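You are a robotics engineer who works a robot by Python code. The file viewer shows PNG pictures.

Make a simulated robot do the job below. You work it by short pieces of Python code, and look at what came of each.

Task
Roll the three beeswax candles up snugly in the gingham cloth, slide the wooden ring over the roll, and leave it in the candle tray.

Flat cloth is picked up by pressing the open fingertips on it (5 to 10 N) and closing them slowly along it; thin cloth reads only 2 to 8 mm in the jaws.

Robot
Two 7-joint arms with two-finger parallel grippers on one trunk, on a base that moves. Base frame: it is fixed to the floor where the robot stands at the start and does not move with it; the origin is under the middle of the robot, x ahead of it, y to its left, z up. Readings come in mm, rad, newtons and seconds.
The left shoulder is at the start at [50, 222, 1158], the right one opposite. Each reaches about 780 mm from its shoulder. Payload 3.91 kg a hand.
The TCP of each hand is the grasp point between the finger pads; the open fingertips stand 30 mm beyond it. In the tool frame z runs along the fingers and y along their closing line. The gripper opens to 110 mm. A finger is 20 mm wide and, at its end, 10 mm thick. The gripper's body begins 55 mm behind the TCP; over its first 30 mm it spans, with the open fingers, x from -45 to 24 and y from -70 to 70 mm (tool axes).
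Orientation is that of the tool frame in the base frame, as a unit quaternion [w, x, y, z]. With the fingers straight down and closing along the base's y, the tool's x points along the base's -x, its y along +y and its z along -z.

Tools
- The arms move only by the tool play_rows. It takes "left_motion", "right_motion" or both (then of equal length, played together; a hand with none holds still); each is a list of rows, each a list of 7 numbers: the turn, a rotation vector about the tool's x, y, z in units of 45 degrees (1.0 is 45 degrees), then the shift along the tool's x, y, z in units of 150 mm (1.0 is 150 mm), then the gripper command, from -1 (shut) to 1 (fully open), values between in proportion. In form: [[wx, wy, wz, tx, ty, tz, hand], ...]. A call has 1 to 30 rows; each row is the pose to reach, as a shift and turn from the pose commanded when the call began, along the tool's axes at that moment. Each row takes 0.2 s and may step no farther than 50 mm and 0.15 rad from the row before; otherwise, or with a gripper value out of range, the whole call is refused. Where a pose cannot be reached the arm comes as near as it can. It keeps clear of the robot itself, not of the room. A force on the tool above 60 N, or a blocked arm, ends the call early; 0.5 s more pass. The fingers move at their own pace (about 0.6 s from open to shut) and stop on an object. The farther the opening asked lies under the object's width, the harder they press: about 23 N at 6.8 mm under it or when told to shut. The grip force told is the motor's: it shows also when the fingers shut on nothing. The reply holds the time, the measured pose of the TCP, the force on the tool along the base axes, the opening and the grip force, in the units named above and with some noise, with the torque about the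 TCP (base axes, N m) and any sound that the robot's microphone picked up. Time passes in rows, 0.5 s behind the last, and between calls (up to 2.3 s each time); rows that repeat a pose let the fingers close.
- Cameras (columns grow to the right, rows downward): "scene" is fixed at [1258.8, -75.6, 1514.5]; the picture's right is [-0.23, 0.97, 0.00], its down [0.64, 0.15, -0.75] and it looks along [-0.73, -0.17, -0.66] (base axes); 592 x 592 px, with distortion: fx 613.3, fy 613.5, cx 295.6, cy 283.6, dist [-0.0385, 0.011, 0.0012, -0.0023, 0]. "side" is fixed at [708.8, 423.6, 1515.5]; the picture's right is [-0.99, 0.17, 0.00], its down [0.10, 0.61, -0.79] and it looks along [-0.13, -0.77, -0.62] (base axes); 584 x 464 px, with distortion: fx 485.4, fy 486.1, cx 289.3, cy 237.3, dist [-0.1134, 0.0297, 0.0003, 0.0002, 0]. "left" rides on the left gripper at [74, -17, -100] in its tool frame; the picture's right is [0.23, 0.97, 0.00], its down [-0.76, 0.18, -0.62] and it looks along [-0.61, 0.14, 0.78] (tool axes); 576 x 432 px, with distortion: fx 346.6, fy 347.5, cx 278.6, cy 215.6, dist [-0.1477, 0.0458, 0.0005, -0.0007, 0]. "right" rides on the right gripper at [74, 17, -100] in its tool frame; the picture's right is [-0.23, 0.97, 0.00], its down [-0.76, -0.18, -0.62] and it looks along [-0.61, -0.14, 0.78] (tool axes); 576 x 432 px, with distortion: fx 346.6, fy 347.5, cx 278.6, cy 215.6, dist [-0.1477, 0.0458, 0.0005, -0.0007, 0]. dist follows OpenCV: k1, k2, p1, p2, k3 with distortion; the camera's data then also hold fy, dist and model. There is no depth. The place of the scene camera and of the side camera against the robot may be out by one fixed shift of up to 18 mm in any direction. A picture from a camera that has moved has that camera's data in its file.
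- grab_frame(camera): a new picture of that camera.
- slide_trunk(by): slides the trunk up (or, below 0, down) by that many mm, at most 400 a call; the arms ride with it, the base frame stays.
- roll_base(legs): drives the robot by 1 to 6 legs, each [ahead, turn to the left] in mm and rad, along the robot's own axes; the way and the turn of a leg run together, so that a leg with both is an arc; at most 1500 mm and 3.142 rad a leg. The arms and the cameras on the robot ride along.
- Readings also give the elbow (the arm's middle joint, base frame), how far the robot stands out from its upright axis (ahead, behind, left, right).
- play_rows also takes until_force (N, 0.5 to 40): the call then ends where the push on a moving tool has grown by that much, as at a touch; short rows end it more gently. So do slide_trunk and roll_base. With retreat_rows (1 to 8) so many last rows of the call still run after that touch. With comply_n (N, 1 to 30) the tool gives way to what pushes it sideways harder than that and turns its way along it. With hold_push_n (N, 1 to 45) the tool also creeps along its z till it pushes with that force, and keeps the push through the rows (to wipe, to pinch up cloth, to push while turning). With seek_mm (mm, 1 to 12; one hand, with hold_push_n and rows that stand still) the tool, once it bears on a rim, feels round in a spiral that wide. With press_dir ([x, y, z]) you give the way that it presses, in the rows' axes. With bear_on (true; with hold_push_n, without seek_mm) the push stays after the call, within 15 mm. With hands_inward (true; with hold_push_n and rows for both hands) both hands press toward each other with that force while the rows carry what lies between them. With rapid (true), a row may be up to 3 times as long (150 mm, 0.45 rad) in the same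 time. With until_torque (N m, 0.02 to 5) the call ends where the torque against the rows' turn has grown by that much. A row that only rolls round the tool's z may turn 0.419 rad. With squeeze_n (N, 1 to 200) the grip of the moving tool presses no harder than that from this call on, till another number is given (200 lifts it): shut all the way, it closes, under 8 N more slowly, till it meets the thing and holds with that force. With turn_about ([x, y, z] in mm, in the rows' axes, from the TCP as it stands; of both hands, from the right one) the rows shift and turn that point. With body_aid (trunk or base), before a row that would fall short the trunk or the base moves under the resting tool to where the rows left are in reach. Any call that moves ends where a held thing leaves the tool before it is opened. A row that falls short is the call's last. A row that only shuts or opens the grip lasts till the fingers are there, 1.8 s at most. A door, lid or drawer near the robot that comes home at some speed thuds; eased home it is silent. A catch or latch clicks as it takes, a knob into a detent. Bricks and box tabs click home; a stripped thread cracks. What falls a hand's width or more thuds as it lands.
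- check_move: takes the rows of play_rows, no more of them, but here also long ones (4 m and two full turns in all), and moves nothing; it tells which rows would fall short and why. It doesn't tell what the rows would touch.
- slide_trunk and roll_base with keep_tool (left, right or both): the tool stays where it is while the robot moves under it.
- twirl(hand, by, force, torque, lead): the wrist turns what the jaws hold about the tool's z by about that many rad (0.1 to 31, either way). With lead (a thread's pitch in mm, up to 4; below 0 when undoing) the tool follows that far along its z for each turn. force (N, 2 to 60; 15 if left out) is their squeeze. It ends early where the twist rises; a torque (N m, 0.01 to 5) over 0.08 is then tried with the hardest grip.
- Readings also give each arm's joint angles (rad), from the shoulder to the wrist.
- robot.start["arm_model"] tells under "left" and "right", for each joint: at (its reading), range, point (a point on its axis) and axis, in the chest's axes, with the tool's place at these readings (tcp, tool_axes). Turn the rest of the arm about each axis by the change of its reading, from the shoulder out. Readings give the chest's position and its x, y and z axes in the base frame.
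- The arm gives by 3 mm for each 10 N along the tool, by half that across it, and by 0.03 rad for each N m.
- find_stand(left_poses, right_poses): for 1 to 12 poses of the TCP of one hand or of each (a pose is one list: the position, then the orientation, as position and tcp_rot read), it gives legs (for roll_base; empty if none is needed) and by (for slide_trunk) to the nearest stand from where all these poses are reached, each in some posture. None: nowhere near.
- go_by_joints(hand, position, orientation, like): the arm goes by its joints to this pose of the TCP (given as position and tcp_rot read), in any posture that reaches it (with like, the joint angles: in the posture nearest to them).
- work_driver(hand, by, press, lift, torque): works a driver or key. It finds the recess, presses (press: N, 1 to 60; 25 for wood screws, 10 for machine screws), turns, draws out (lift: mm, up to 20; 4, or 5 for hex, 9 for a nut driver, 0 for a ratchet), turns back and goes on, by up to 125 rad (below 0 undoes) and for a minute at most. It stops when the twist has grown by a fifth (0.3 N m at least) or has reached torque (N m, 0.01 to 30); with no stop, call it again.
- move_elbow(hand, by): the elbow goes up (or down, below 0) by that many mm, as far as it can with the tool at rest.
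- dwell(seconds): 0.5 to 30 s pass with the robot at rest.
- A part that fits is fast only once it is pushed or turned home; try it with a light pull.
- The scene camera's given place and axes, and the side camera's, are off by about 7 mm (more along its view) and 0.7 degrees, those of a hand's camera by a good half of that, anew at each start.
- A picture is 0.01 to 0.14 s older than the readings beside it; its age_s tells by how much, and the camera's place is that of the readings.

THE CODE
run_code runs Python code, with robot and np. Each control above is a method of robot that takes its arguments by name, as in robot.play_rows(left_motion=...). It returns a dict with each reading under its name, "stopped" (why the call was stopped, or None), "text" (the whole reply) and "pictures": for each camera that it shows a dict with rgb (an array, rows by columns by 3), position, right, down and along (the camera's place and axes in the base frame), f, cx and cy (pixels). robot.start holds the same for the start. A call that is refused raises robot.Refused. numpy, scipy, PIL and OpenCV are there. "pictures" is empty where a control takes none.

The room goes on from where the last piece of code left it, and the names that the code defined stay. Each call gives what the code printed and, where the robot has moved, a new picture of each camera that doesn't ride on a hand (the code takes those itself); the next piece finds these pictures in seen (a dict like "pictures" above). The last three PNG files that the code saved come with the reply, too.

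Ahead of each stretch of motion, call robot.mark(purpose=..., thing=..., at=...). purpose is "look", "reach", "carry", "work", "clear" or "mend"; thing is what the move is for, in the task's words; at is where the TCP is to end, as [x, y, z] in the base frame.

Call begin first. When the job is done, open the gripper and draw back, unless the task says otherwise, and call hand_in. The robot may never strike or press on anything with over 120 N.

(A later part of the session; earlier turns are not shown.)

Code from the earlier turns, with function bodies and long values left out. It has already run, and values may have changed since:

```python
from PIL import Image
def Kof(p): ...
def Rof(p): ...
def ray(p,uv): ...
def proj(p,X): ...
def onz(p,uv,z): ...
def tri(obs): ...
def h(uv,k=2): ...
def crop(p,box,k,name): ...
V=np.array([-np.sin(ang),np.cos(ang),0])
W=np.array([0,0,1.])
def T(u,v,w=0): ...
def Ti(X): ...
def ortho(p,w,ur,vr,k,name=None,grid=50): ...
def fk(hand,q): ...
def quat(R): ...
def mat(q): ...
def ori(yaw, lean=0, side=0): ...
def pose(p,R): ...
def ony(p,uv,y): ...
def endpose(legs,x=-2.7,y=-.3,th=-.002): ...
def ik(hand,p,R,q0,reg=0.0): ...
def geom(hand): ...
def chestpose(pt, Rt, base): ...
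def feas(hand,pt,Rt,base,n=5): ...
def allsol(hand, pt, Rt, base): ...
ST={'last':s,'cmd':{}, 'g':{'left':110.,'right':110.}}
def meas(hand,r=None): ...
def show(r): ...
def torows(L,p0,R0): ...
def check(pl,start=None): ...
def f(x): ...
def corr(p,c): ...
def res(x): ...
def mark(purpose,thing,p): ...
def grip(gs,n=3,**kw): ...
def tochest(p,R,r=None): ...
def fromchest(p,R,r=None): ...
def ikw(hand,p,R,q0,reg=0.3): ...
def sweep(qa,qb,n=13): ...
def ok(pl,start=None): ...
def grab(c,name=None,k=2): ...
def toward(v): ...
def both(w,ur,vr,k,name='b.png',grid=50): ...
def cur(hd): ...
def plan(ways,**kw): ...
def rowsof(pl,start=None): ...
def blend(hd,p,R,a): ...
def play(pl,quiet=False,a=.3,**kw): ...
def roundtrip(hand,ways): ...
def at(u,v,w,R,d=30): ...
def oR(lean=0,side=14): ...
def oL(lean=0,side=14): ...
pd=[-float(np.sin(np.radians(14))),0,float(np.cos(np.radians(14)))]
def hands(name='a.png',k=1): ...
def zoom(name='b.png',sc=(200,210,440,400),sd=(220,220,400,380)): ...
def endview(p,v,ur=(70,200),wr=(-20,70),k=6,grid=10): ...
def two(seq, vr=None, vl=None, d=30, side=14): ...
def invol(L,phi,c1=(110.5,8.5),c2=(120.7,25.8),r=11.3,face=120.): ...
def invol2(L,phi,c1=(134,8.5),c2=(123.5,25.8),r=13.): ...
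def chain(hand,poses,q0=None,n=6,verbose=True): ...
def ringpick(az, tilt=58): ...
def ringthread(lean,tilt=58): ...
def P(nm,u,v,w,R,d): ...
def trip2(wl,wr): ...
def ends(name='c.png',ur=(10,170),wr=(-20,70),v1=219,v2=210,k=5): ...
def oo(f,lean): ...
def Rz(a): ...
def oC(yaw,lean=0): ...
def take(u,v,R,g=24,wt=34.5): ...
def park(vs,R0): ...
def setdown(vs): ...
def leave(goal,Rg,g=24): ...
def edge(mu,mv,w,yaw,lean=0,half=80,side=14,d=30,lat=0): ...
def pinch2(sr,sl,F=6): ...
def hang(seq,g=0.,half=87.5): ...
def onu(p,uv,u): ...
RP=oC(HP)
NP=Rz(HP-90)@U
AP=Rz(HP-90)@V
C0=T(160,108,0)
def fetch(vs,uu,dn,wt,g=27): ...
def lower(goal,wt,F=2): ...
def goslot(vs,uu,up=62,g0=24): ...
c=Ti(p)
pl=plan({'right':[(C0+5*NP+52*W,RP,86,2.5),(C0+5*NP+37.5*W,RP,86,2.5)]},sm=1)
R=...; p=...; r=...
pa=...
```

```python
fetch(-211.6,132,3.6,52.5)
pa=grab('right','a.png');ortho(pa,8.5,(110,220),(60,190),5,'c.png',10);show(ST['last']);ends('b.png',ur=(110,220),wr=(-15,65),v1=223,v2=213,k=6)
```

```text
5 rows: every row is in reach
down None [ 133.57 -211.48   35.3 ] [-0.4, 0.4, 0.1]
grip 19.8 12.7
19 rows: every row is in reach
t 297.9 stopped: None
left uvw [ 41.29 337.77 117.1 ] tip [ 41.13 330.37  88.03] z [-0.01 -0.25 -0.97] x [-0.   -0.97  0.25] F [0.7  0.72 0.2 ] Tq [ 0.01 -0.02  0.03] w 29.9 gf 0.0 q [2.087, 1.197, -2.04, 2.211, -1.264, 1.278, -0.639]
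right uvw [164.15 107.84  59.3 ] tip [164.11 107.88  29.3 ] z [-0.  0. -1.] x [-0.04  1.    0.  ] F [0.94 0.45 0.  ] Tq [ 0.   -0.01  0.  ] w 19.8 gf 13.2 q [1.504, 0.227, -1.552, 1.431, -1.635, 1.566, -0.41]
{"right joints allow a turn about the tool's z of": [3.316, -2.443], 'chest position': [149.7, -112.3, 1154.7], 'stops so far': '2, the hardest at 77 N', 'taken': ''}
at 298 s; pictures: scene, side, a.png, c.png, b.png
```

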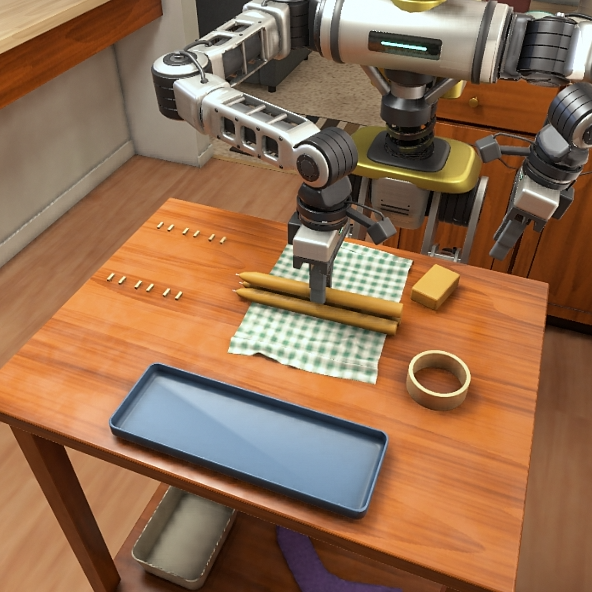

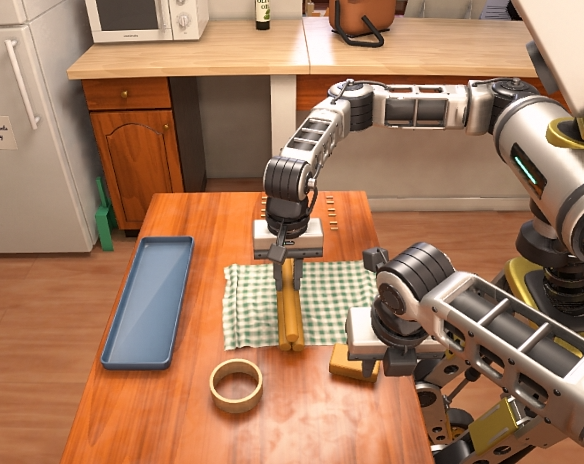

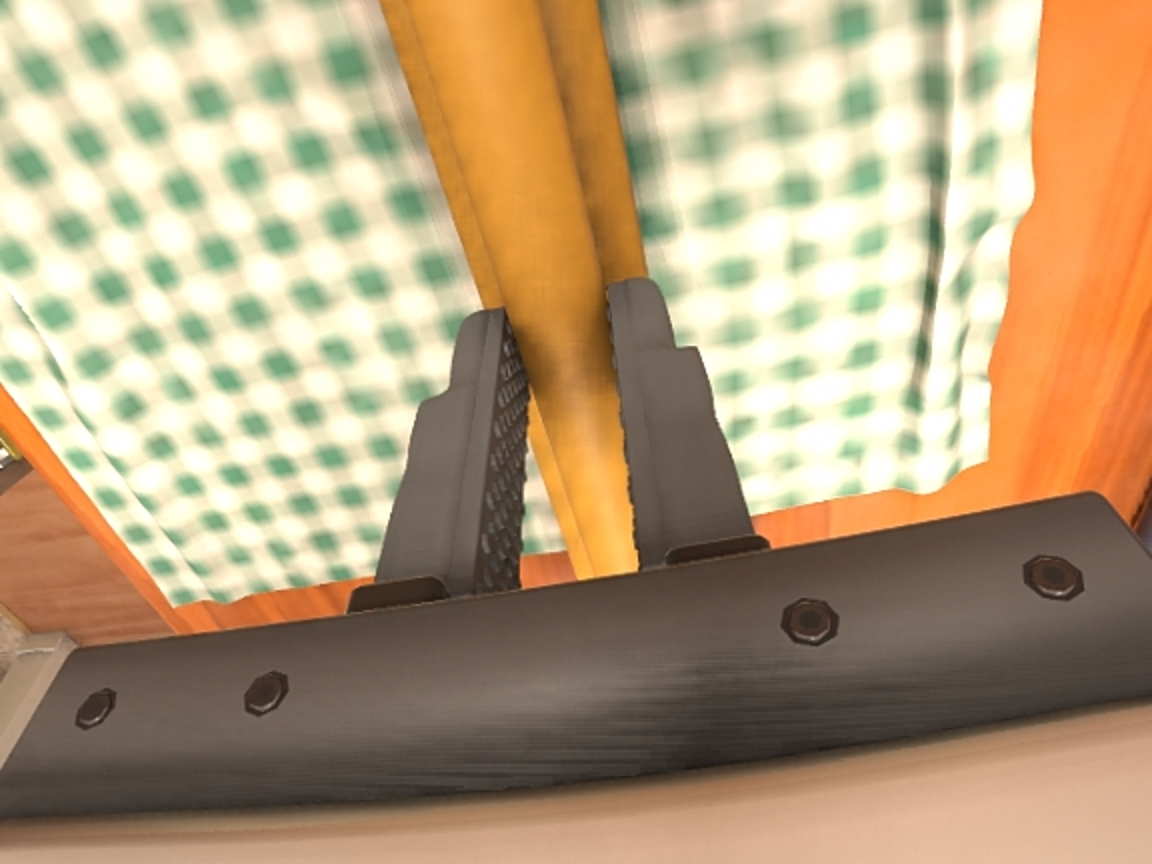

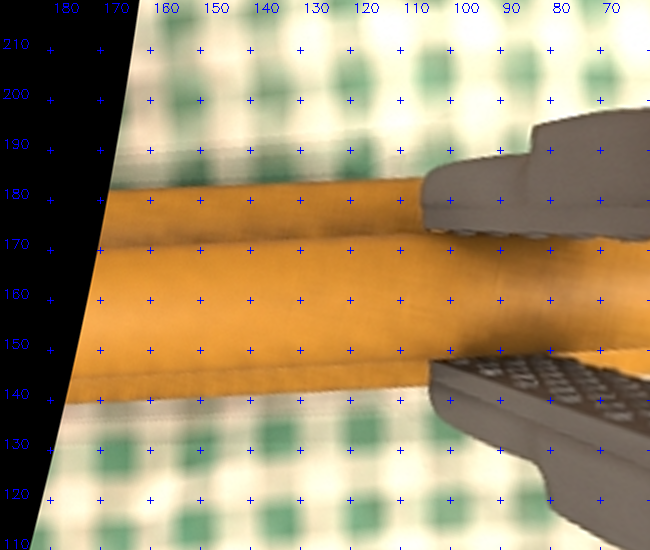

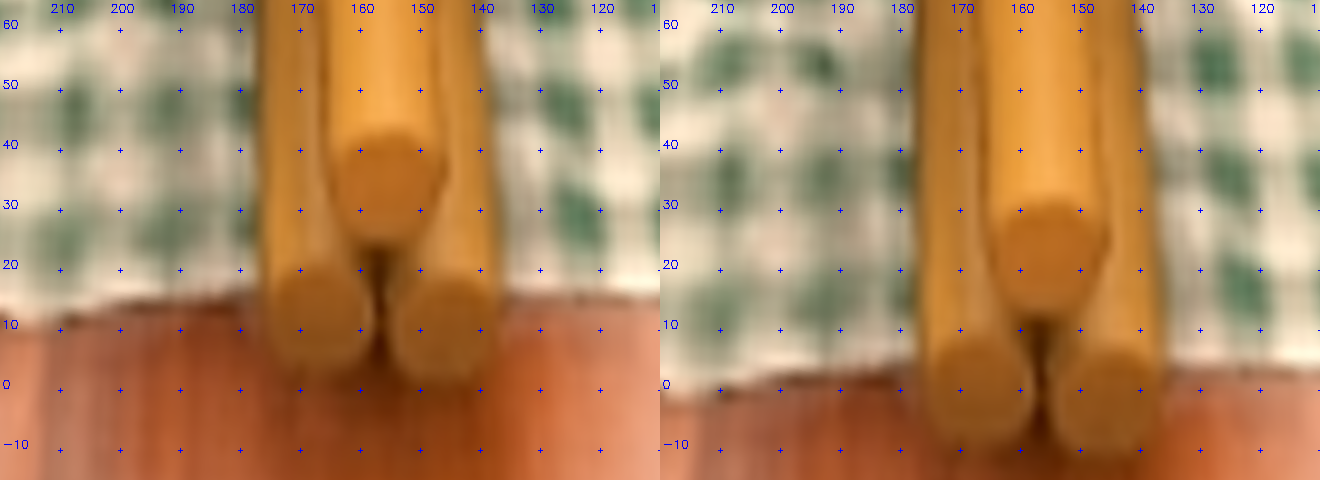

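```python
p,R=cur('right');c=Ti(p)
pl=plan({'right':[(p+0.2*NP+(51.3-c[2])*W,RP,0.,4)]},sm=1)
r=play(pl,quiet=True,until_force=1.5);print(r['stopped'],Ti(meas('right')[0]),r['right_ft_force'])
ends('b.png',ur=(110,220),wr=(-15,65),v1=223,v2=213,k=6)
```

```text
stopped in row 5 (right hand): the force on the tool changed by as much as was asked; the commanded pose now lies on the row's line, as far along as the tool got [163.38 107.62  53.3 ] [-0.3, -0.4, -0.1]
at 300 s; pictures: scene, side, b.png
```

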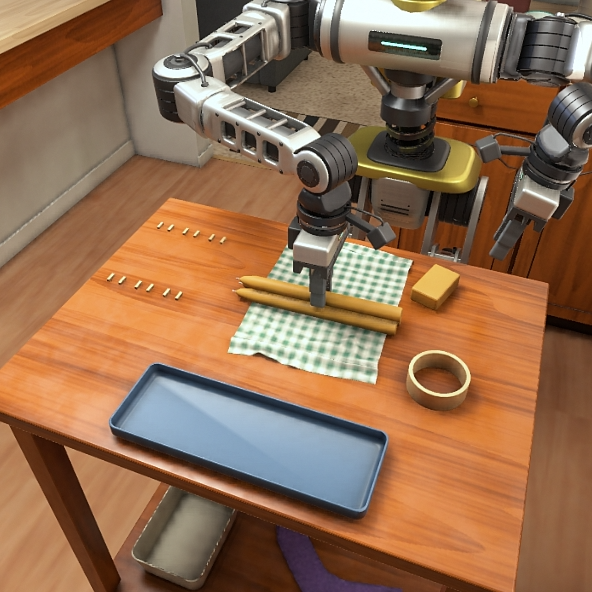

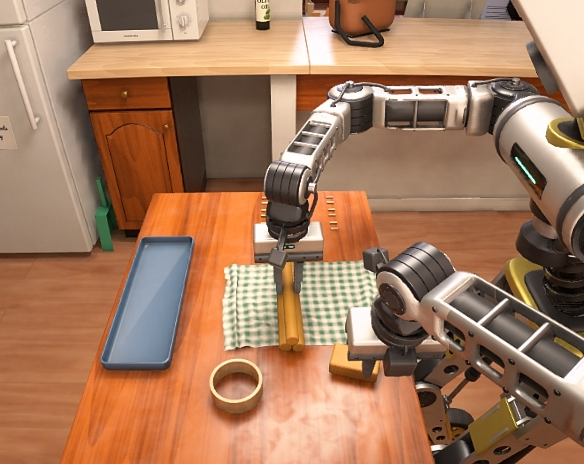

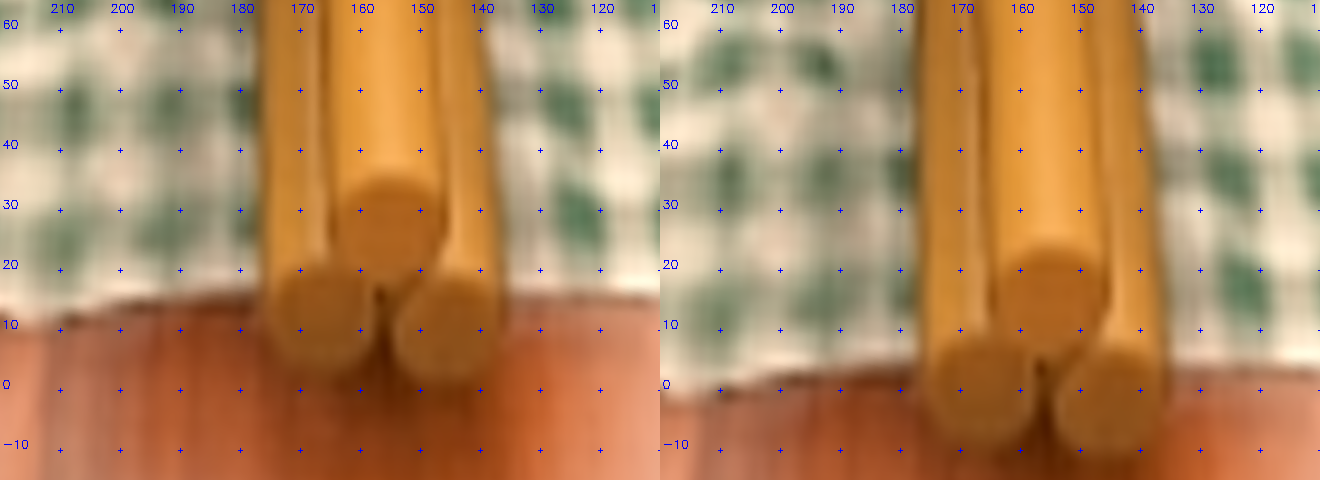

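```python
p,R=cur('right');c=Ti(p);q,Rl=cur('left')
(a,Ra),(b,Rb)=edge(253,119,24,3,0,half=77)
wr=[(p,R,25,2.5),(T(c[0],c[1],78),R,25,2),(T(225,55,85),Ra,24),(a+10*W,Ra,24),(a,Ra,24,1)]
wl=[(q,Rl,30),(q,Rl,30),(at(190,270,85,Rb),Rb,24),(b+22*W+8*V,Rb,24),(b,Rb,24)]
mark('reach','gingham cloth, far edge',a)
pl=plan({'left':wl,'right':wr})
if ok(pl): play(pl)
pa,pb=hands(k=1.4)
Image.fromarray(np.hstack([ortho(pb,-1,(160,300),(120,250),5,None,10),ortho(pa,-1,(160,300),(-10,120),5,None,10)])).save('b.png')
```

```text
14 rows: every row is in reach
t 302.7 stopped: None
left uvw [250.1  203.19  51.5 ] tip [250.27 195.76  22.44] z [ 0.01 -0.25 -0.97] x [ 0.05 -0.97  0.25] F [0.12 0.52 0.3 ] Tq [ 0.02 -0.01  0.03] w 24.6 gf 0.0 q [1.696, 0.372, -1.939, 1.178, -1.138, 1.152, -0.829]
right uvw [258.49  35.61  52.4 ] tip [258.22  42.74  23.26] z [-0.01  0.24 -0.97] x [-0.05  0.97  0.24] F [-0.67  0.4   1.  ] Tq [ 0.03 -0.03  0.02] w 24.4 gf 0.1 q [1.431, 0.342, -1.433, 1.086, -1.543, 1.436, -0.902]
{"left joints allow a turn about the tool's z of": [2.094, -4.014], "right joints allow a turn about the tool's z of": [3.84, -2.094], 'chest position': [149.1, -110.4, 1156.9], 'stops so far': '2, the hardest at 77 N'}
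at 303 s; pictures: scene, side, a.png, b.png
```

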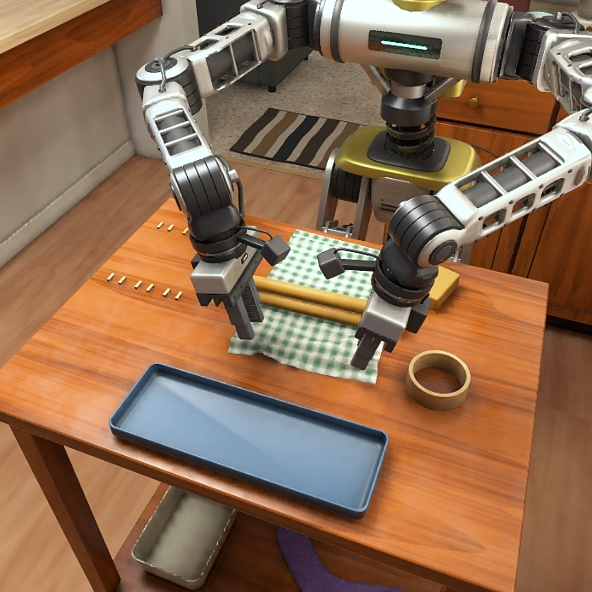

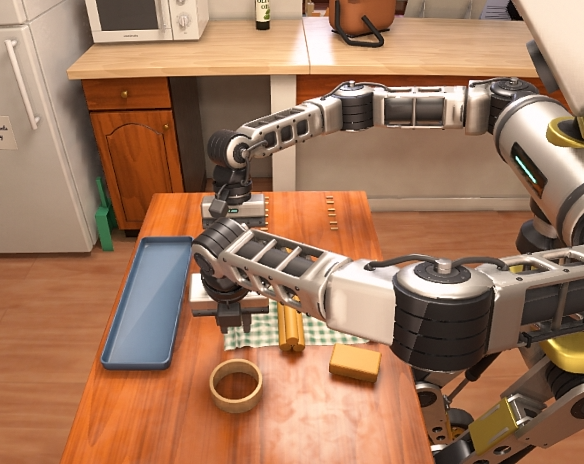

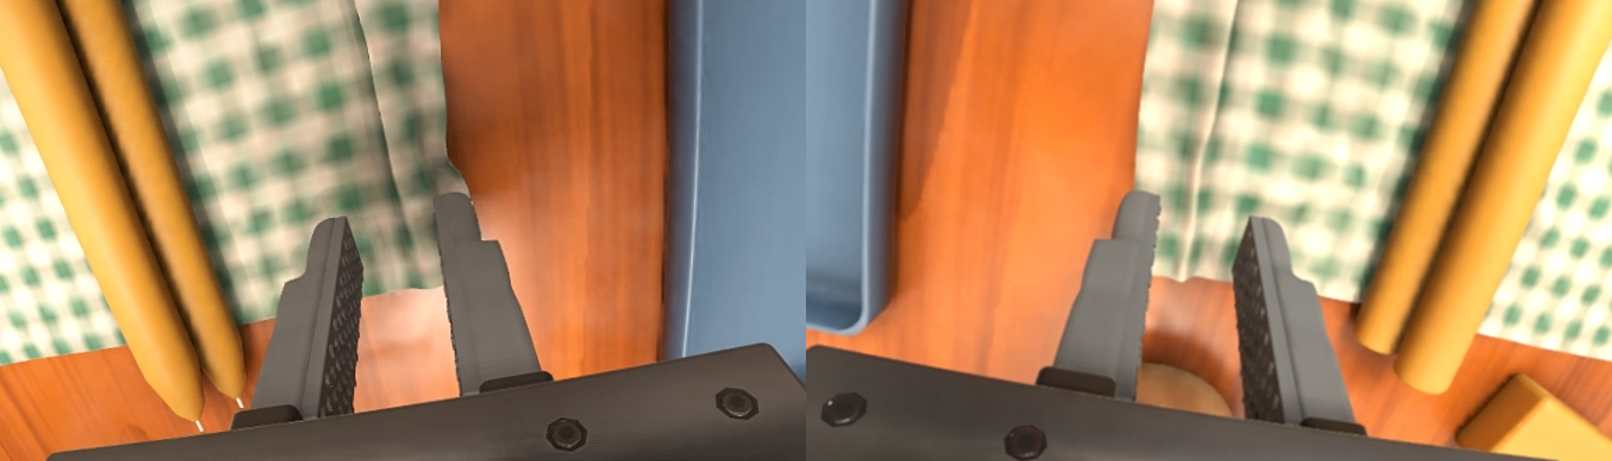

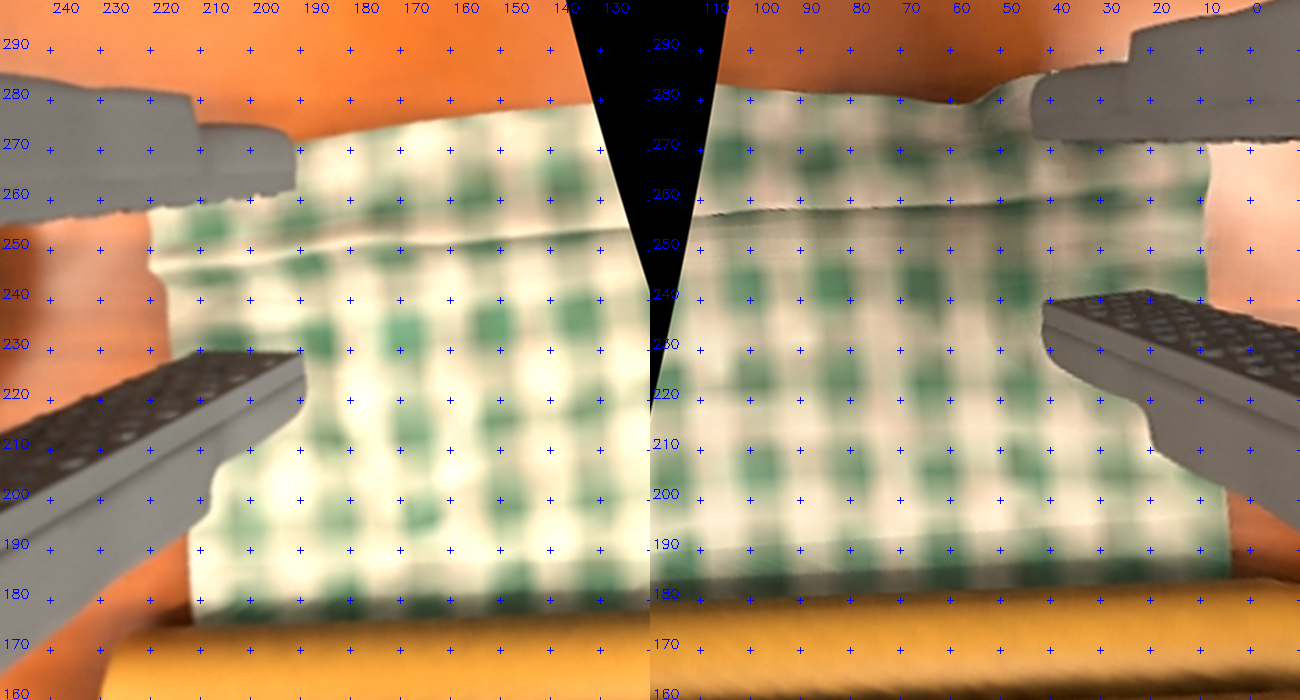

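```python
def prow(sg,G,sh): return [[0,0,0,0,0,0,G/55-1]]*4+[[0,0,0,0,sg*sh*min(i/7,1)/150,0,max(G*(1-i/7),0)/55-1] for i in range(1,11)]
def pinch2(sr,sl,G=24,F=6):
    r=robot.play_rows(right_motion=prow(sr,G,G/2),left_motion=prow(sl,G,G/2),hold_push_n=F,press_dir=pd,squeeze_n=200)
    ST['last']={**ST['last'],**r}
    for hd in('left','right'):
        ST['g'][hd]=0.;p,Rm=meas(hd);ST['C'][hd]=(p-2*W,Rm)
    show(r)
pl=plan({'right':[(at(262.5,37,3.5,Ra),Ra,24,3)],'left':[(at(251,192,3.5,Rb),Rb,24,3)]},sm=1)
if ok(pl):
    play(pl,quiet=True);pinch2(-1,1)
pa,pb=hands(k=1.4);ends('b.png',ur=(110,280),wr=(-15,65),v1=223,v2=213,k=4)
```

```text
4 rows: every row is in reach
t 307.3 stopped: None
left uvw [239.3  197.78  28.8 ] tip [239.76 190.41  -0.28] z [ 0.02 -0.25 -0.97] x [ 0.05 -0.97  0.25] F [ 1.13 -2.05  5.9 ] Tq [-0.01 -0.07 -0.02] w 1.8 gf 23.0 q [1.669, 0.379, -1.958, 1.232, -1.182, 1.089, -0.782]
right uvw [251.4   30.46  28.8 ] tip [251.06  37.71  -0.31] z [-0.01  0.24 -0.97] x [-0.06  0.97  0.24] F [1.04 0.46 5.8 ] Tq [-0.01 -0.02 -0.01] w 1.8 gf 18.0 q [1.386, 0.37, -1.443, 1.117, -1.559, 1.393, -0.908]
{"left joints allow a turn about the tool's z of": [2.269, -4.014], "right joints allow a turn about the tool's z of": [3.84, -2.094], 'chest position': [149.5, -111.6, 1156.2], 'stops so far': '2, the hardest at 77 N'}
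at 307 s; pictures: scene, side, a.png, b.png
```

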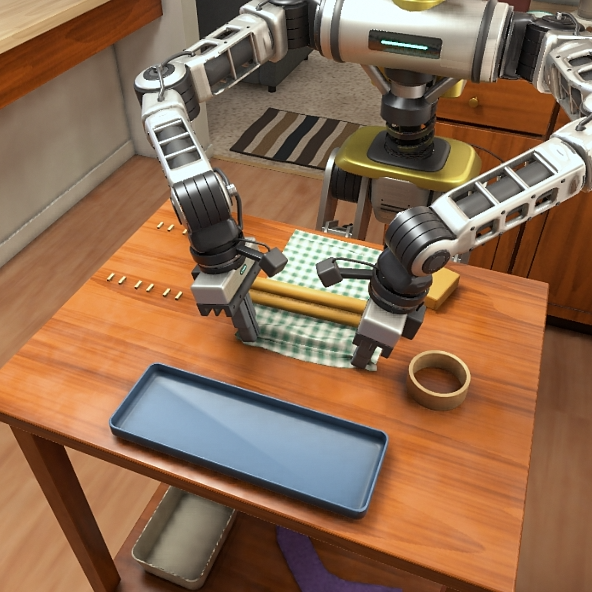

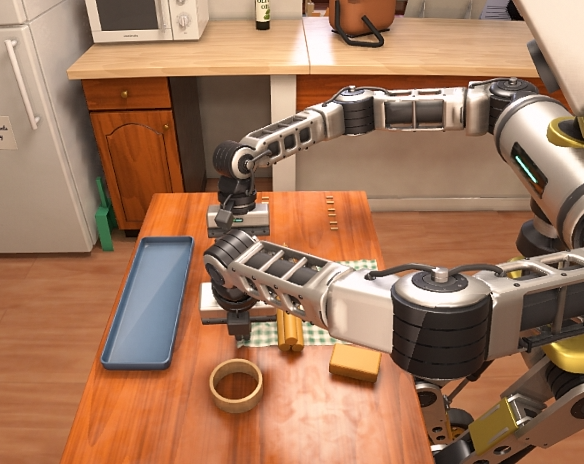

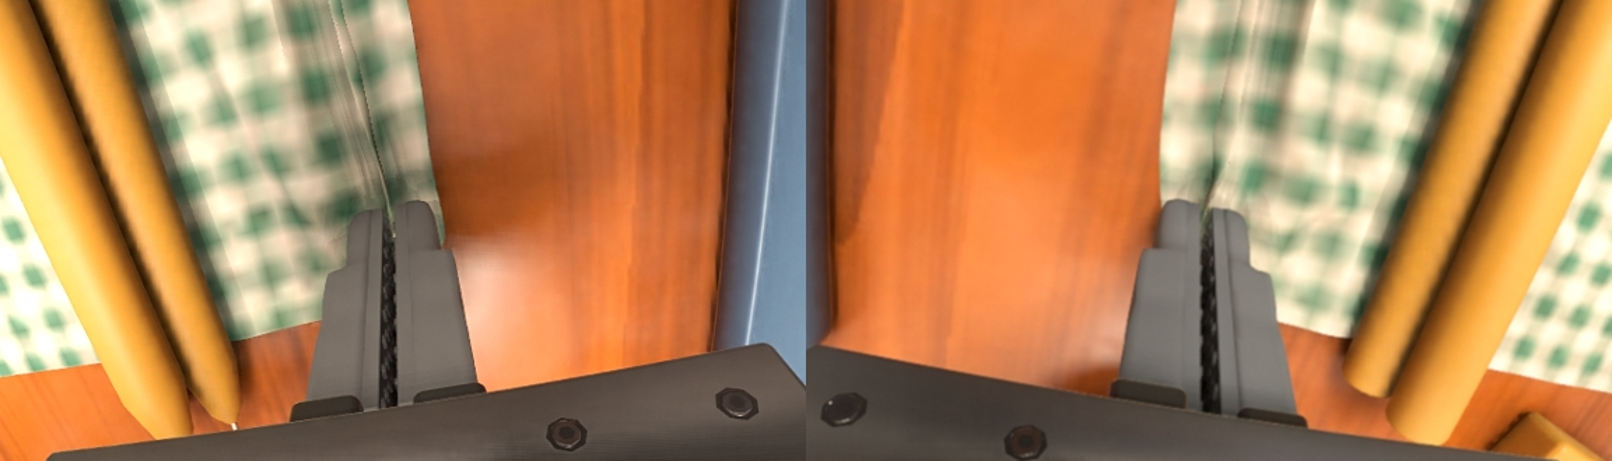

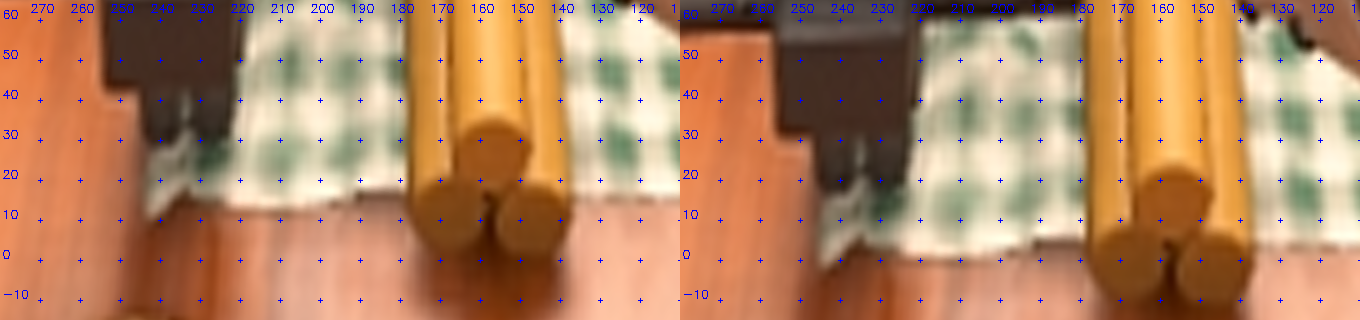

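```python
CP=T(165,108,0);QP=Rz(2.5)
def loc(n,a,w): return CP+n*NP+a*AP+w*W
def iloc(X): d=X-CP;return np.array([d@NP,d@AP,d@W])
def both_ways(seq,ar,al,side=14):
    # seq: (n_right,w_right,n_left,w_left,lean,grip[,rows])
    wr=[];wl=[]
    for x in seq:
        Ra=QP@oR(x[4],side);Rb=QP@oL(x[4],side)
        wr.append((loc(x[0],ar,x[1])-30*Ra[:,2],Ra,*x[5:]));wl.append((loc(x[2],al,x[3])-30*Rb[:,2],Rb,*x[5:]))
    return {'left':wl,'right':wr}
def inv(L,ph,sg=1,r=11.5):
    x=invol2(L,ph,c1=(10.2,8.5),c2=(0,26.3),r=r);return sg*x[0],x[1]
tipn=lambda hd: iloc(meas(hd)[0]+30*meas(hd)[1][:,2])
print(tipn('right'),tipn('left'))
seq=[]
for ph,ln,sl in [(15,0,4),(45,-4,6),(80,-14,6),(115,-27,6),(145,-37,5),(165,-42,4)]:
    a=inv(72.7-sl,ph);b=inv(68.1-sl,ph);seq.append((a[0],a[1],b[0],b[1],ln,0.));print(ph,np.round(seq[-1],1))
w1=both_ways(seq,-75,77.5)
mark('work','gingham cloth, fold the short flap over the candles',w1['right'][-1][0])
pl=plan(w1,v=14,w=.09)
if ok(pl): play(pl)
pa,pb=hands(k=1.4);ends('c.png',ur=(100,230),wr=(-15,75),v1=223,v2=213,k=5);zoom('b.png',sc=(220,220,440,380),sd=(230,260,350,380))
```

```text
[ 82.91 -73.98  -0.31] [78.28 79.08 -0.28]
15 [76.6 14.4 72.2 13.2  0.   0. ]
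45 [59.1 41.1 55.9 37.9 -4.   0. ]
80 [ 30.3  56.4  29.5  51.8 -14.    0. ]
115 [  2.2  52.9   4.1  48.7 -27.    0. ]
145 [ -8.6  46.4  -4.9  43.7 -37.    0. ]
165 [-12.1  41.4  -7.6  40.3 -42.    0. ]
14 rows: every row is in reach
t 310.6 stopped: None
left uvw [132.79 192.24  60.6 ] tip [152.38 185.89  38.79] z [ 0.65 -0.21 -0.73] x [-0.12 -0.98  0.18] F [ 0.59 -0.52 -0.7 ] Tq [-0.01  0.03  0.01] w 1.8 gf 23.2 q [1.857, 0.578, -2.161, 2.241, -2.517, 1.045, 0.428]
right uvw [136.45  23.92  61.2 ] tip [155.47  32.11  39.49] z [ 0.63  0.27 -0.72] x [-0.2   0.96  0.18] F [-0.29  0.56 -0.6 ] Tq [-0.02 -0.02 -0.06] w 1.7 gf 17.6 q [1.285, 0.819, -1.55, 2.251, -2.532, 1.19, -0.124]
{"left joints allow a turn about the tool's z of": [3.84, -3.665], "right joints allow a turn about the tool's z of": [4.014, -3.665], 'chest position': [149.3, -112.7, 1156.7], 'stops so far': '2, the hardest at 77 N'}
at 311 s; pictures: scene, side, a.png, c.png, b.png
```

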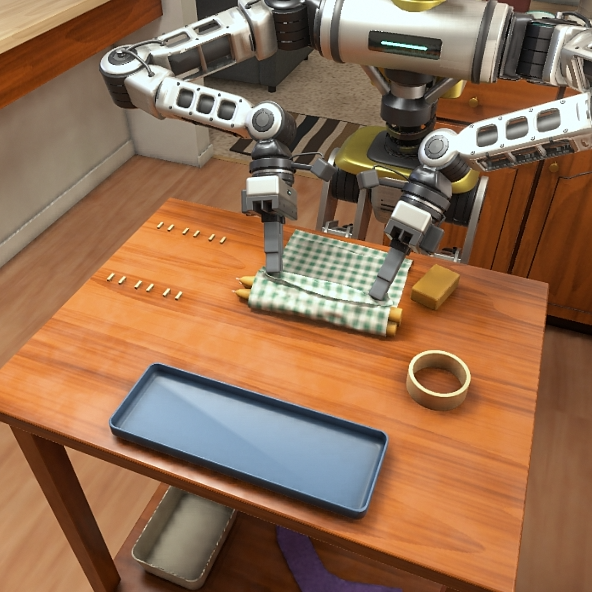

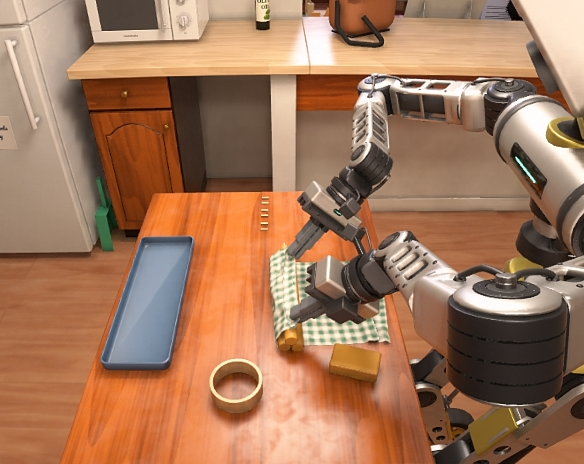

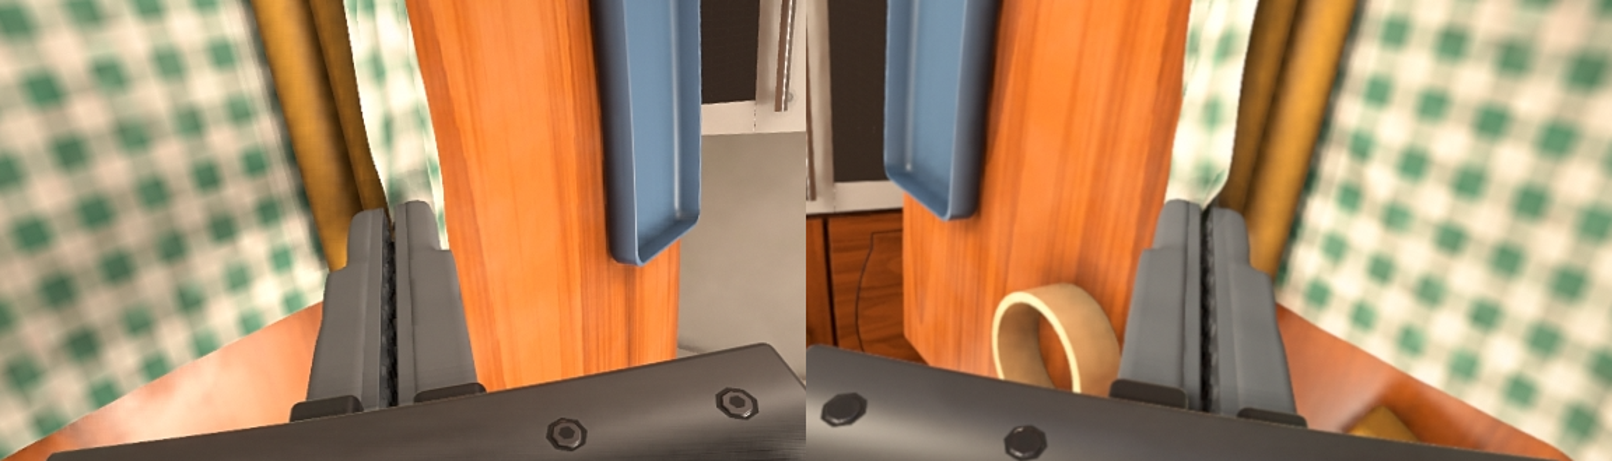

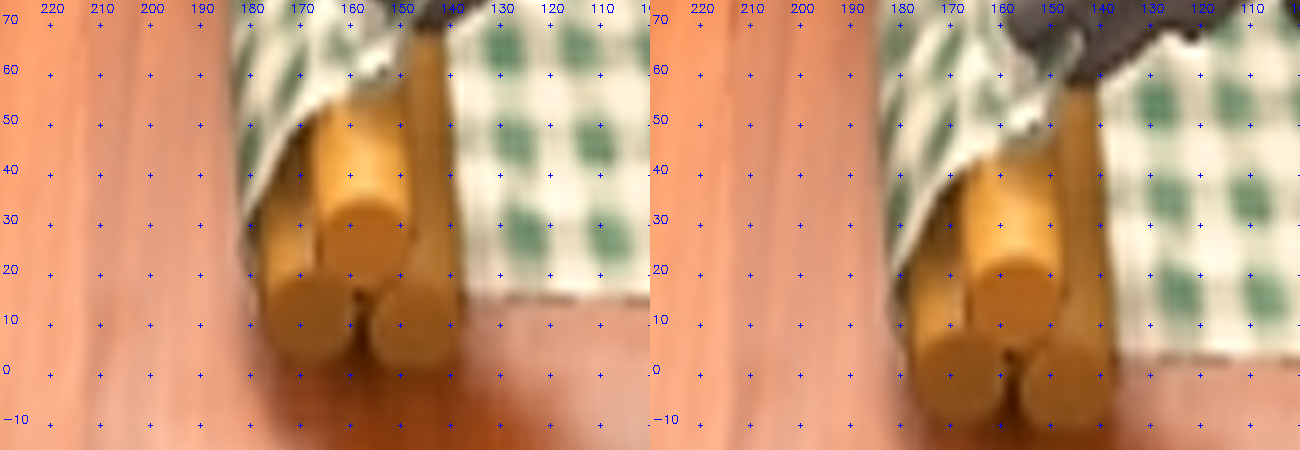

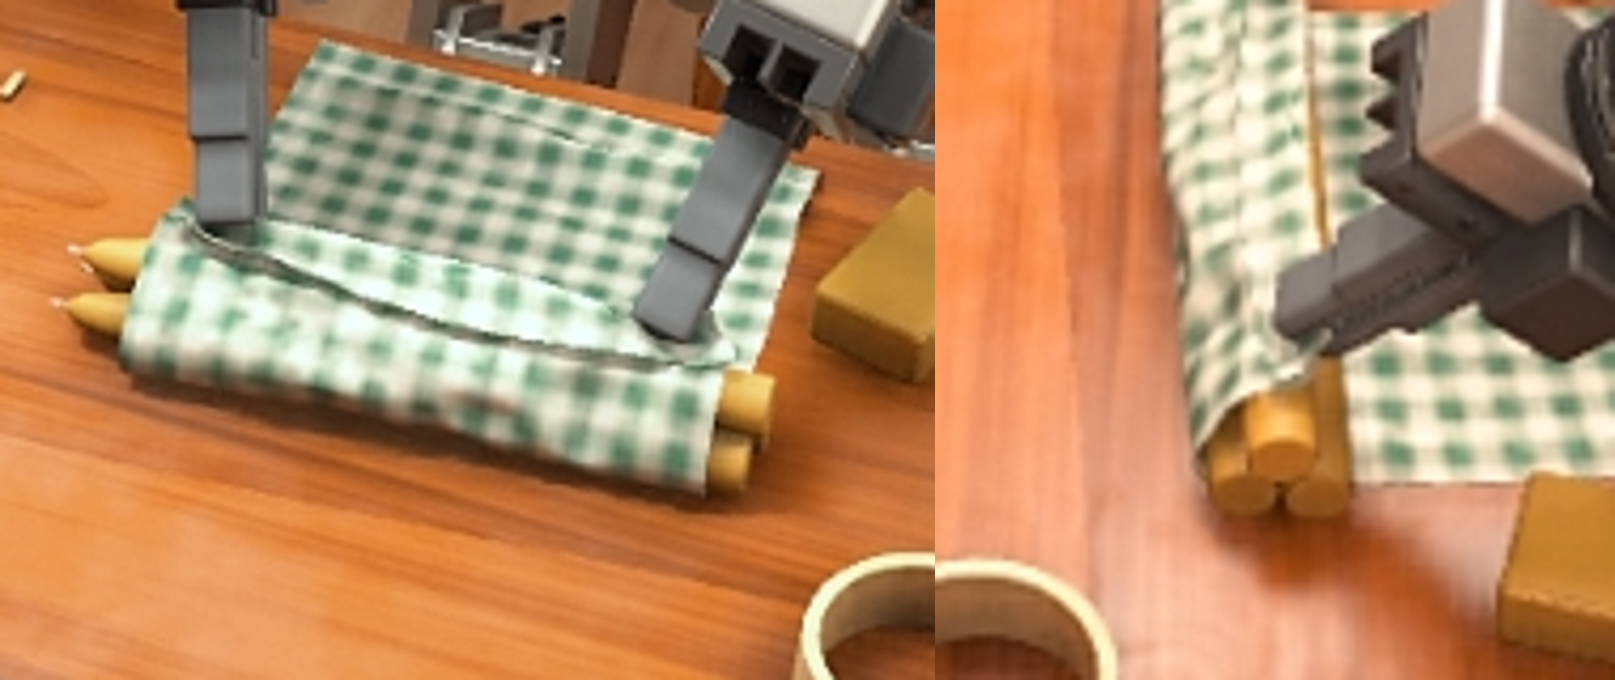

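```python
def K(n,w,ln,g): a=np.radians(-ln);return n-g/2*np.cos(a),w-g/2*np.sin(a)
st=[((-16,38.5),(-13,38.5),-42,0,1.5),((-16,38.5),(-13.5,38.5),-42,10,2),((-20.5,33),(-20,33),-36,11,1.5),((-26,23.5),(-26,23.5),-30,12,1.5),((-42,19),(-42,19),-22,14,2),((-62,26),(-62,26),-12,20,2)]
seq=[(*K(*a,ln,g),*K(*b,ln,g),ln,float(g),n) for a,b,ln,g,n in st]
w1=both_ways(seq,-75,77.5)
pl=plan(w1,v=14,w=.09,sm=1.5)
if ok(pl): play(pl)
pa,pb=hands(k=1.4);ends('c.png',ur=(100,230),wr=(-15,75),v1=223,v2=213,k=5);zoom('b.png',sc=(220,220,440,380),sd=(230,240,370,380))
```

```text
12 rows: every row is in reach
t 313.3 stopped: None
left uvw [ 82.45 190.63  52.9 ] tip [ 88.81 183.57  24.45] z [ 0.21 -0.24 -0.95] x [-0.01 -0.97  0.24] F [ 0.77 -0.39 -0.1 ] Tq [-0.02  0.03 -0.01] w 19.5 gf 0.1 q [1.957, 0.586, -2.147, 2.149, -1.723, 0.855, 0.031]
right uvw [91.19 21.48 50.6 ] tip [96.97 28.99 22.14] z [ 0.19  0.25 -0.95] x [-0.09  0.97  0.24] F [-0.88 -0.84  0.2 ] Tq [-0.    0.01 -0.04] w 20.5 gf 0.1 q [1.374, 0.78, -1.501, 2.129, -1.864, 1.293, -0.278]
{"left joints allow a turn about the tool's z of": [2.967, -2.967], "right joints allow a turn about the tool's z of": [3.316, -2.793], 'chest position': [149.5, -112.2, 1157.8], 'stops so far': '2, the hardest at 77 N'}
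at 313 s; pictures: scene, side, a.png, c.png, b.png
```

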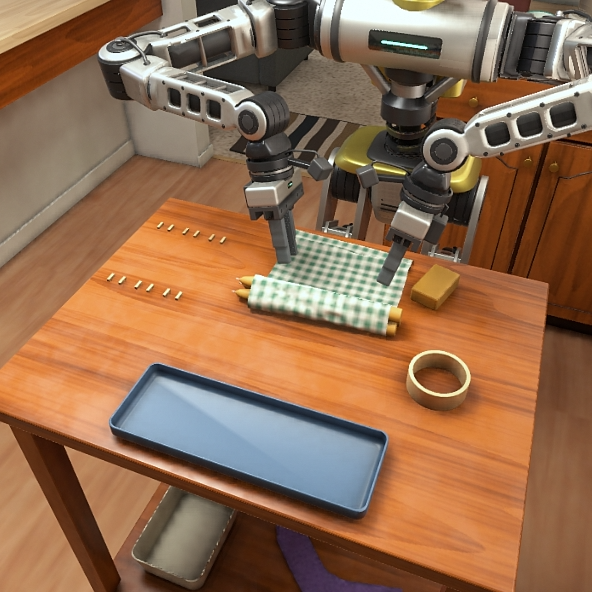

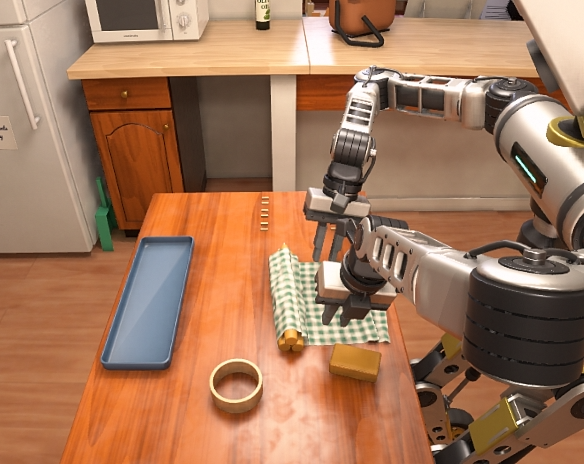

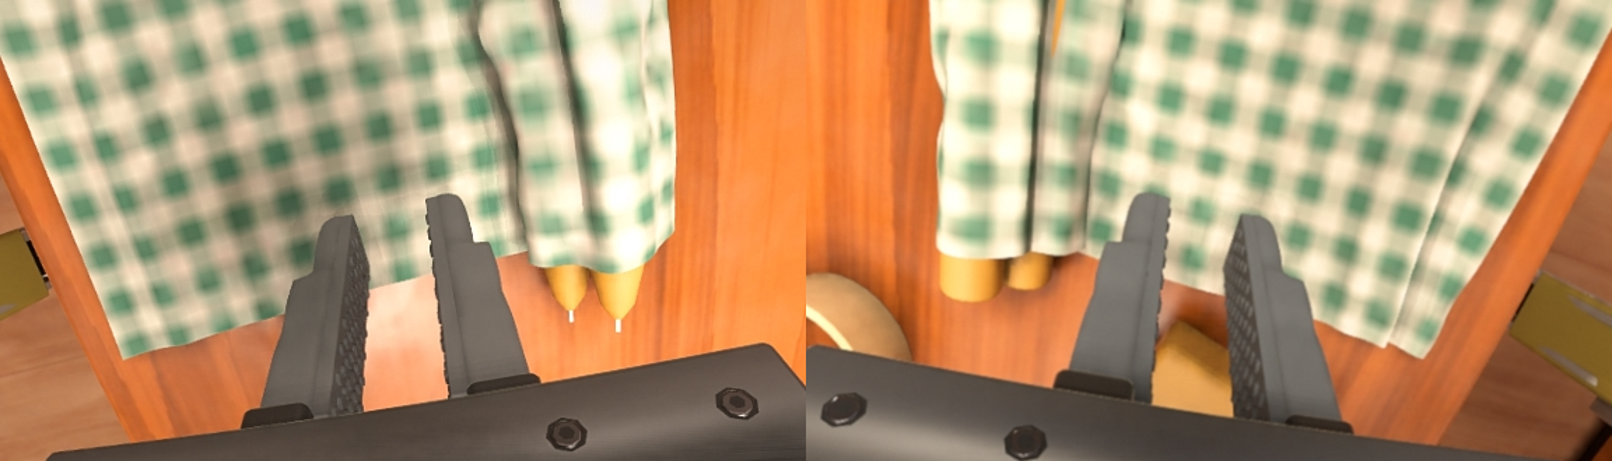

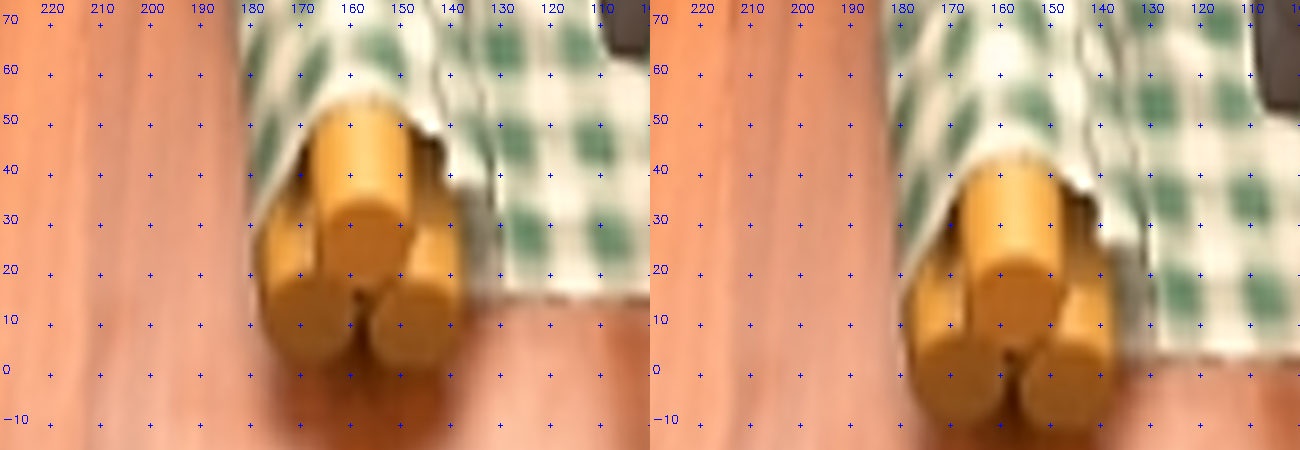

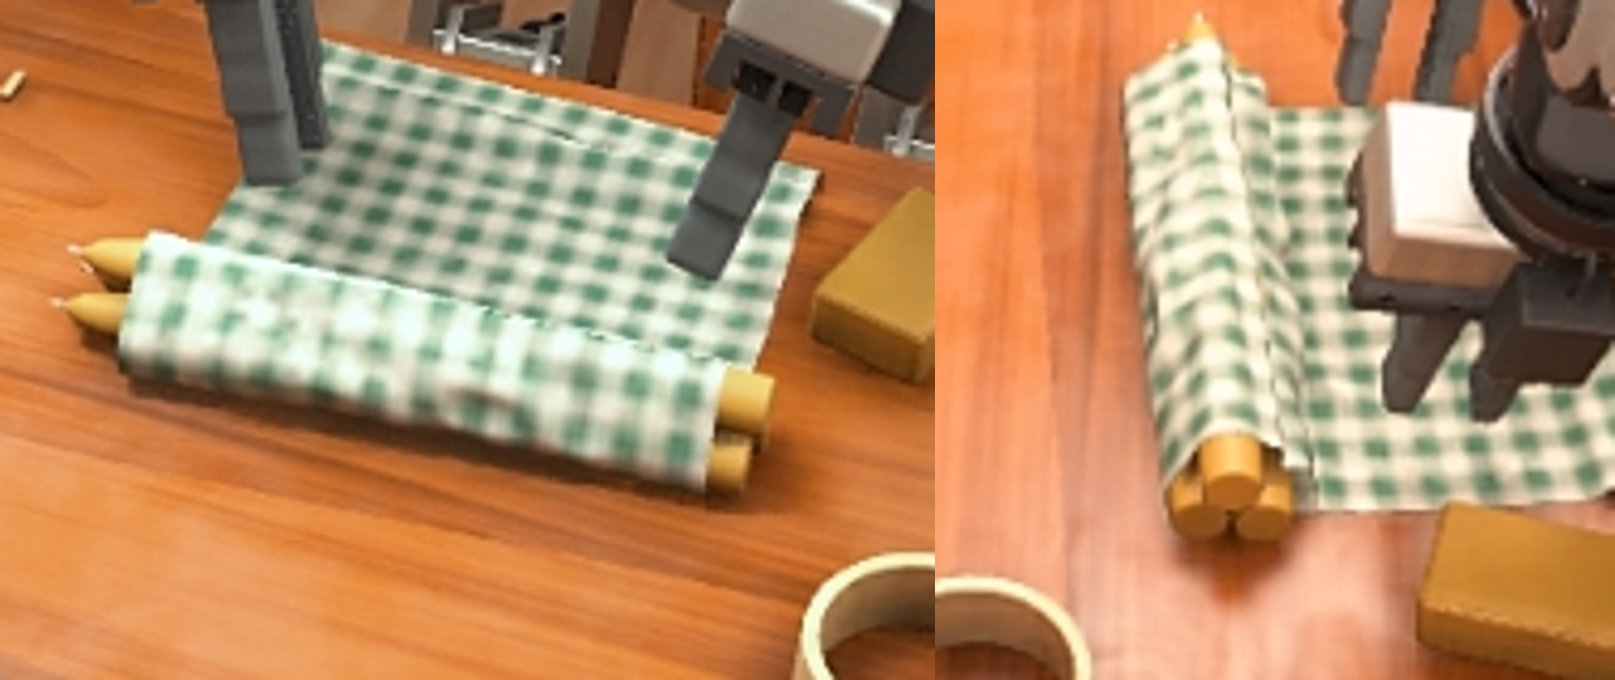

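```python
Ra=oR(0);Rb=oL(0)
pl=plan({'right':[(at(30,27,26,Ra),Ra,24),(at(10,26,20,Ra),Ra,24)],'left':[(at(38,184,27,Rb),Rb,24),(at(20,184,20,Rb),Rb,24)]},v=25)
mark('reach','gingham cloth, near edge',pl['right'][-1][0])
if ok(pl): play(pl)
pa,pb=hands(k=1.4)
Image.fromarray(np.hstack([ortho(pb,-1.5,(-40,100),(110,240),5,None,10),ortho(pa,-1.5,(-40,100),(-20,110),5,None,10)])).save('b.png')
```

```text
6 rows: every row is in reach
t 314.9 stopped: None
left uvw [ 19.72 191.86  49.3 ] tip [ 19.8  184.57  20.2 ] z [ 0.   -0.24 -0.97] x [-0.01 -0.97  0.24] F [-0.93 -0.55 -0.4 ] Tq [0. 0. 0.] w 23.2 gf 0.0 q [1.951, 0.618, -2.131, 2.238, -1.51, 0.88, -0.059]
right uvw [ 8.59 19.04 47.4 ] tip [ 8.57 26.13 18.25] z [-0.    0.24 -0.97] x [0.   0.97 0.24] F [ 0.47 -0.43  0.1 ] Tq [-0.03 -0.03 -0.03] w 24.3 gf 0.0 q [1.339, 0.822, -1.489, 2.3, -1.721, 1.372, -0.101]
{"left joints allow a turn about the tool's z of": [2.793, -3.316], "right joints allow a turn about the tool's z of": [3.142, -2.793], 'chest position': [149.6, -112.2, 1157.4], 'stops so far': '2, the hardest at 77 N'}
at 315 s; pictures: scene, side, a.png, b.png
```

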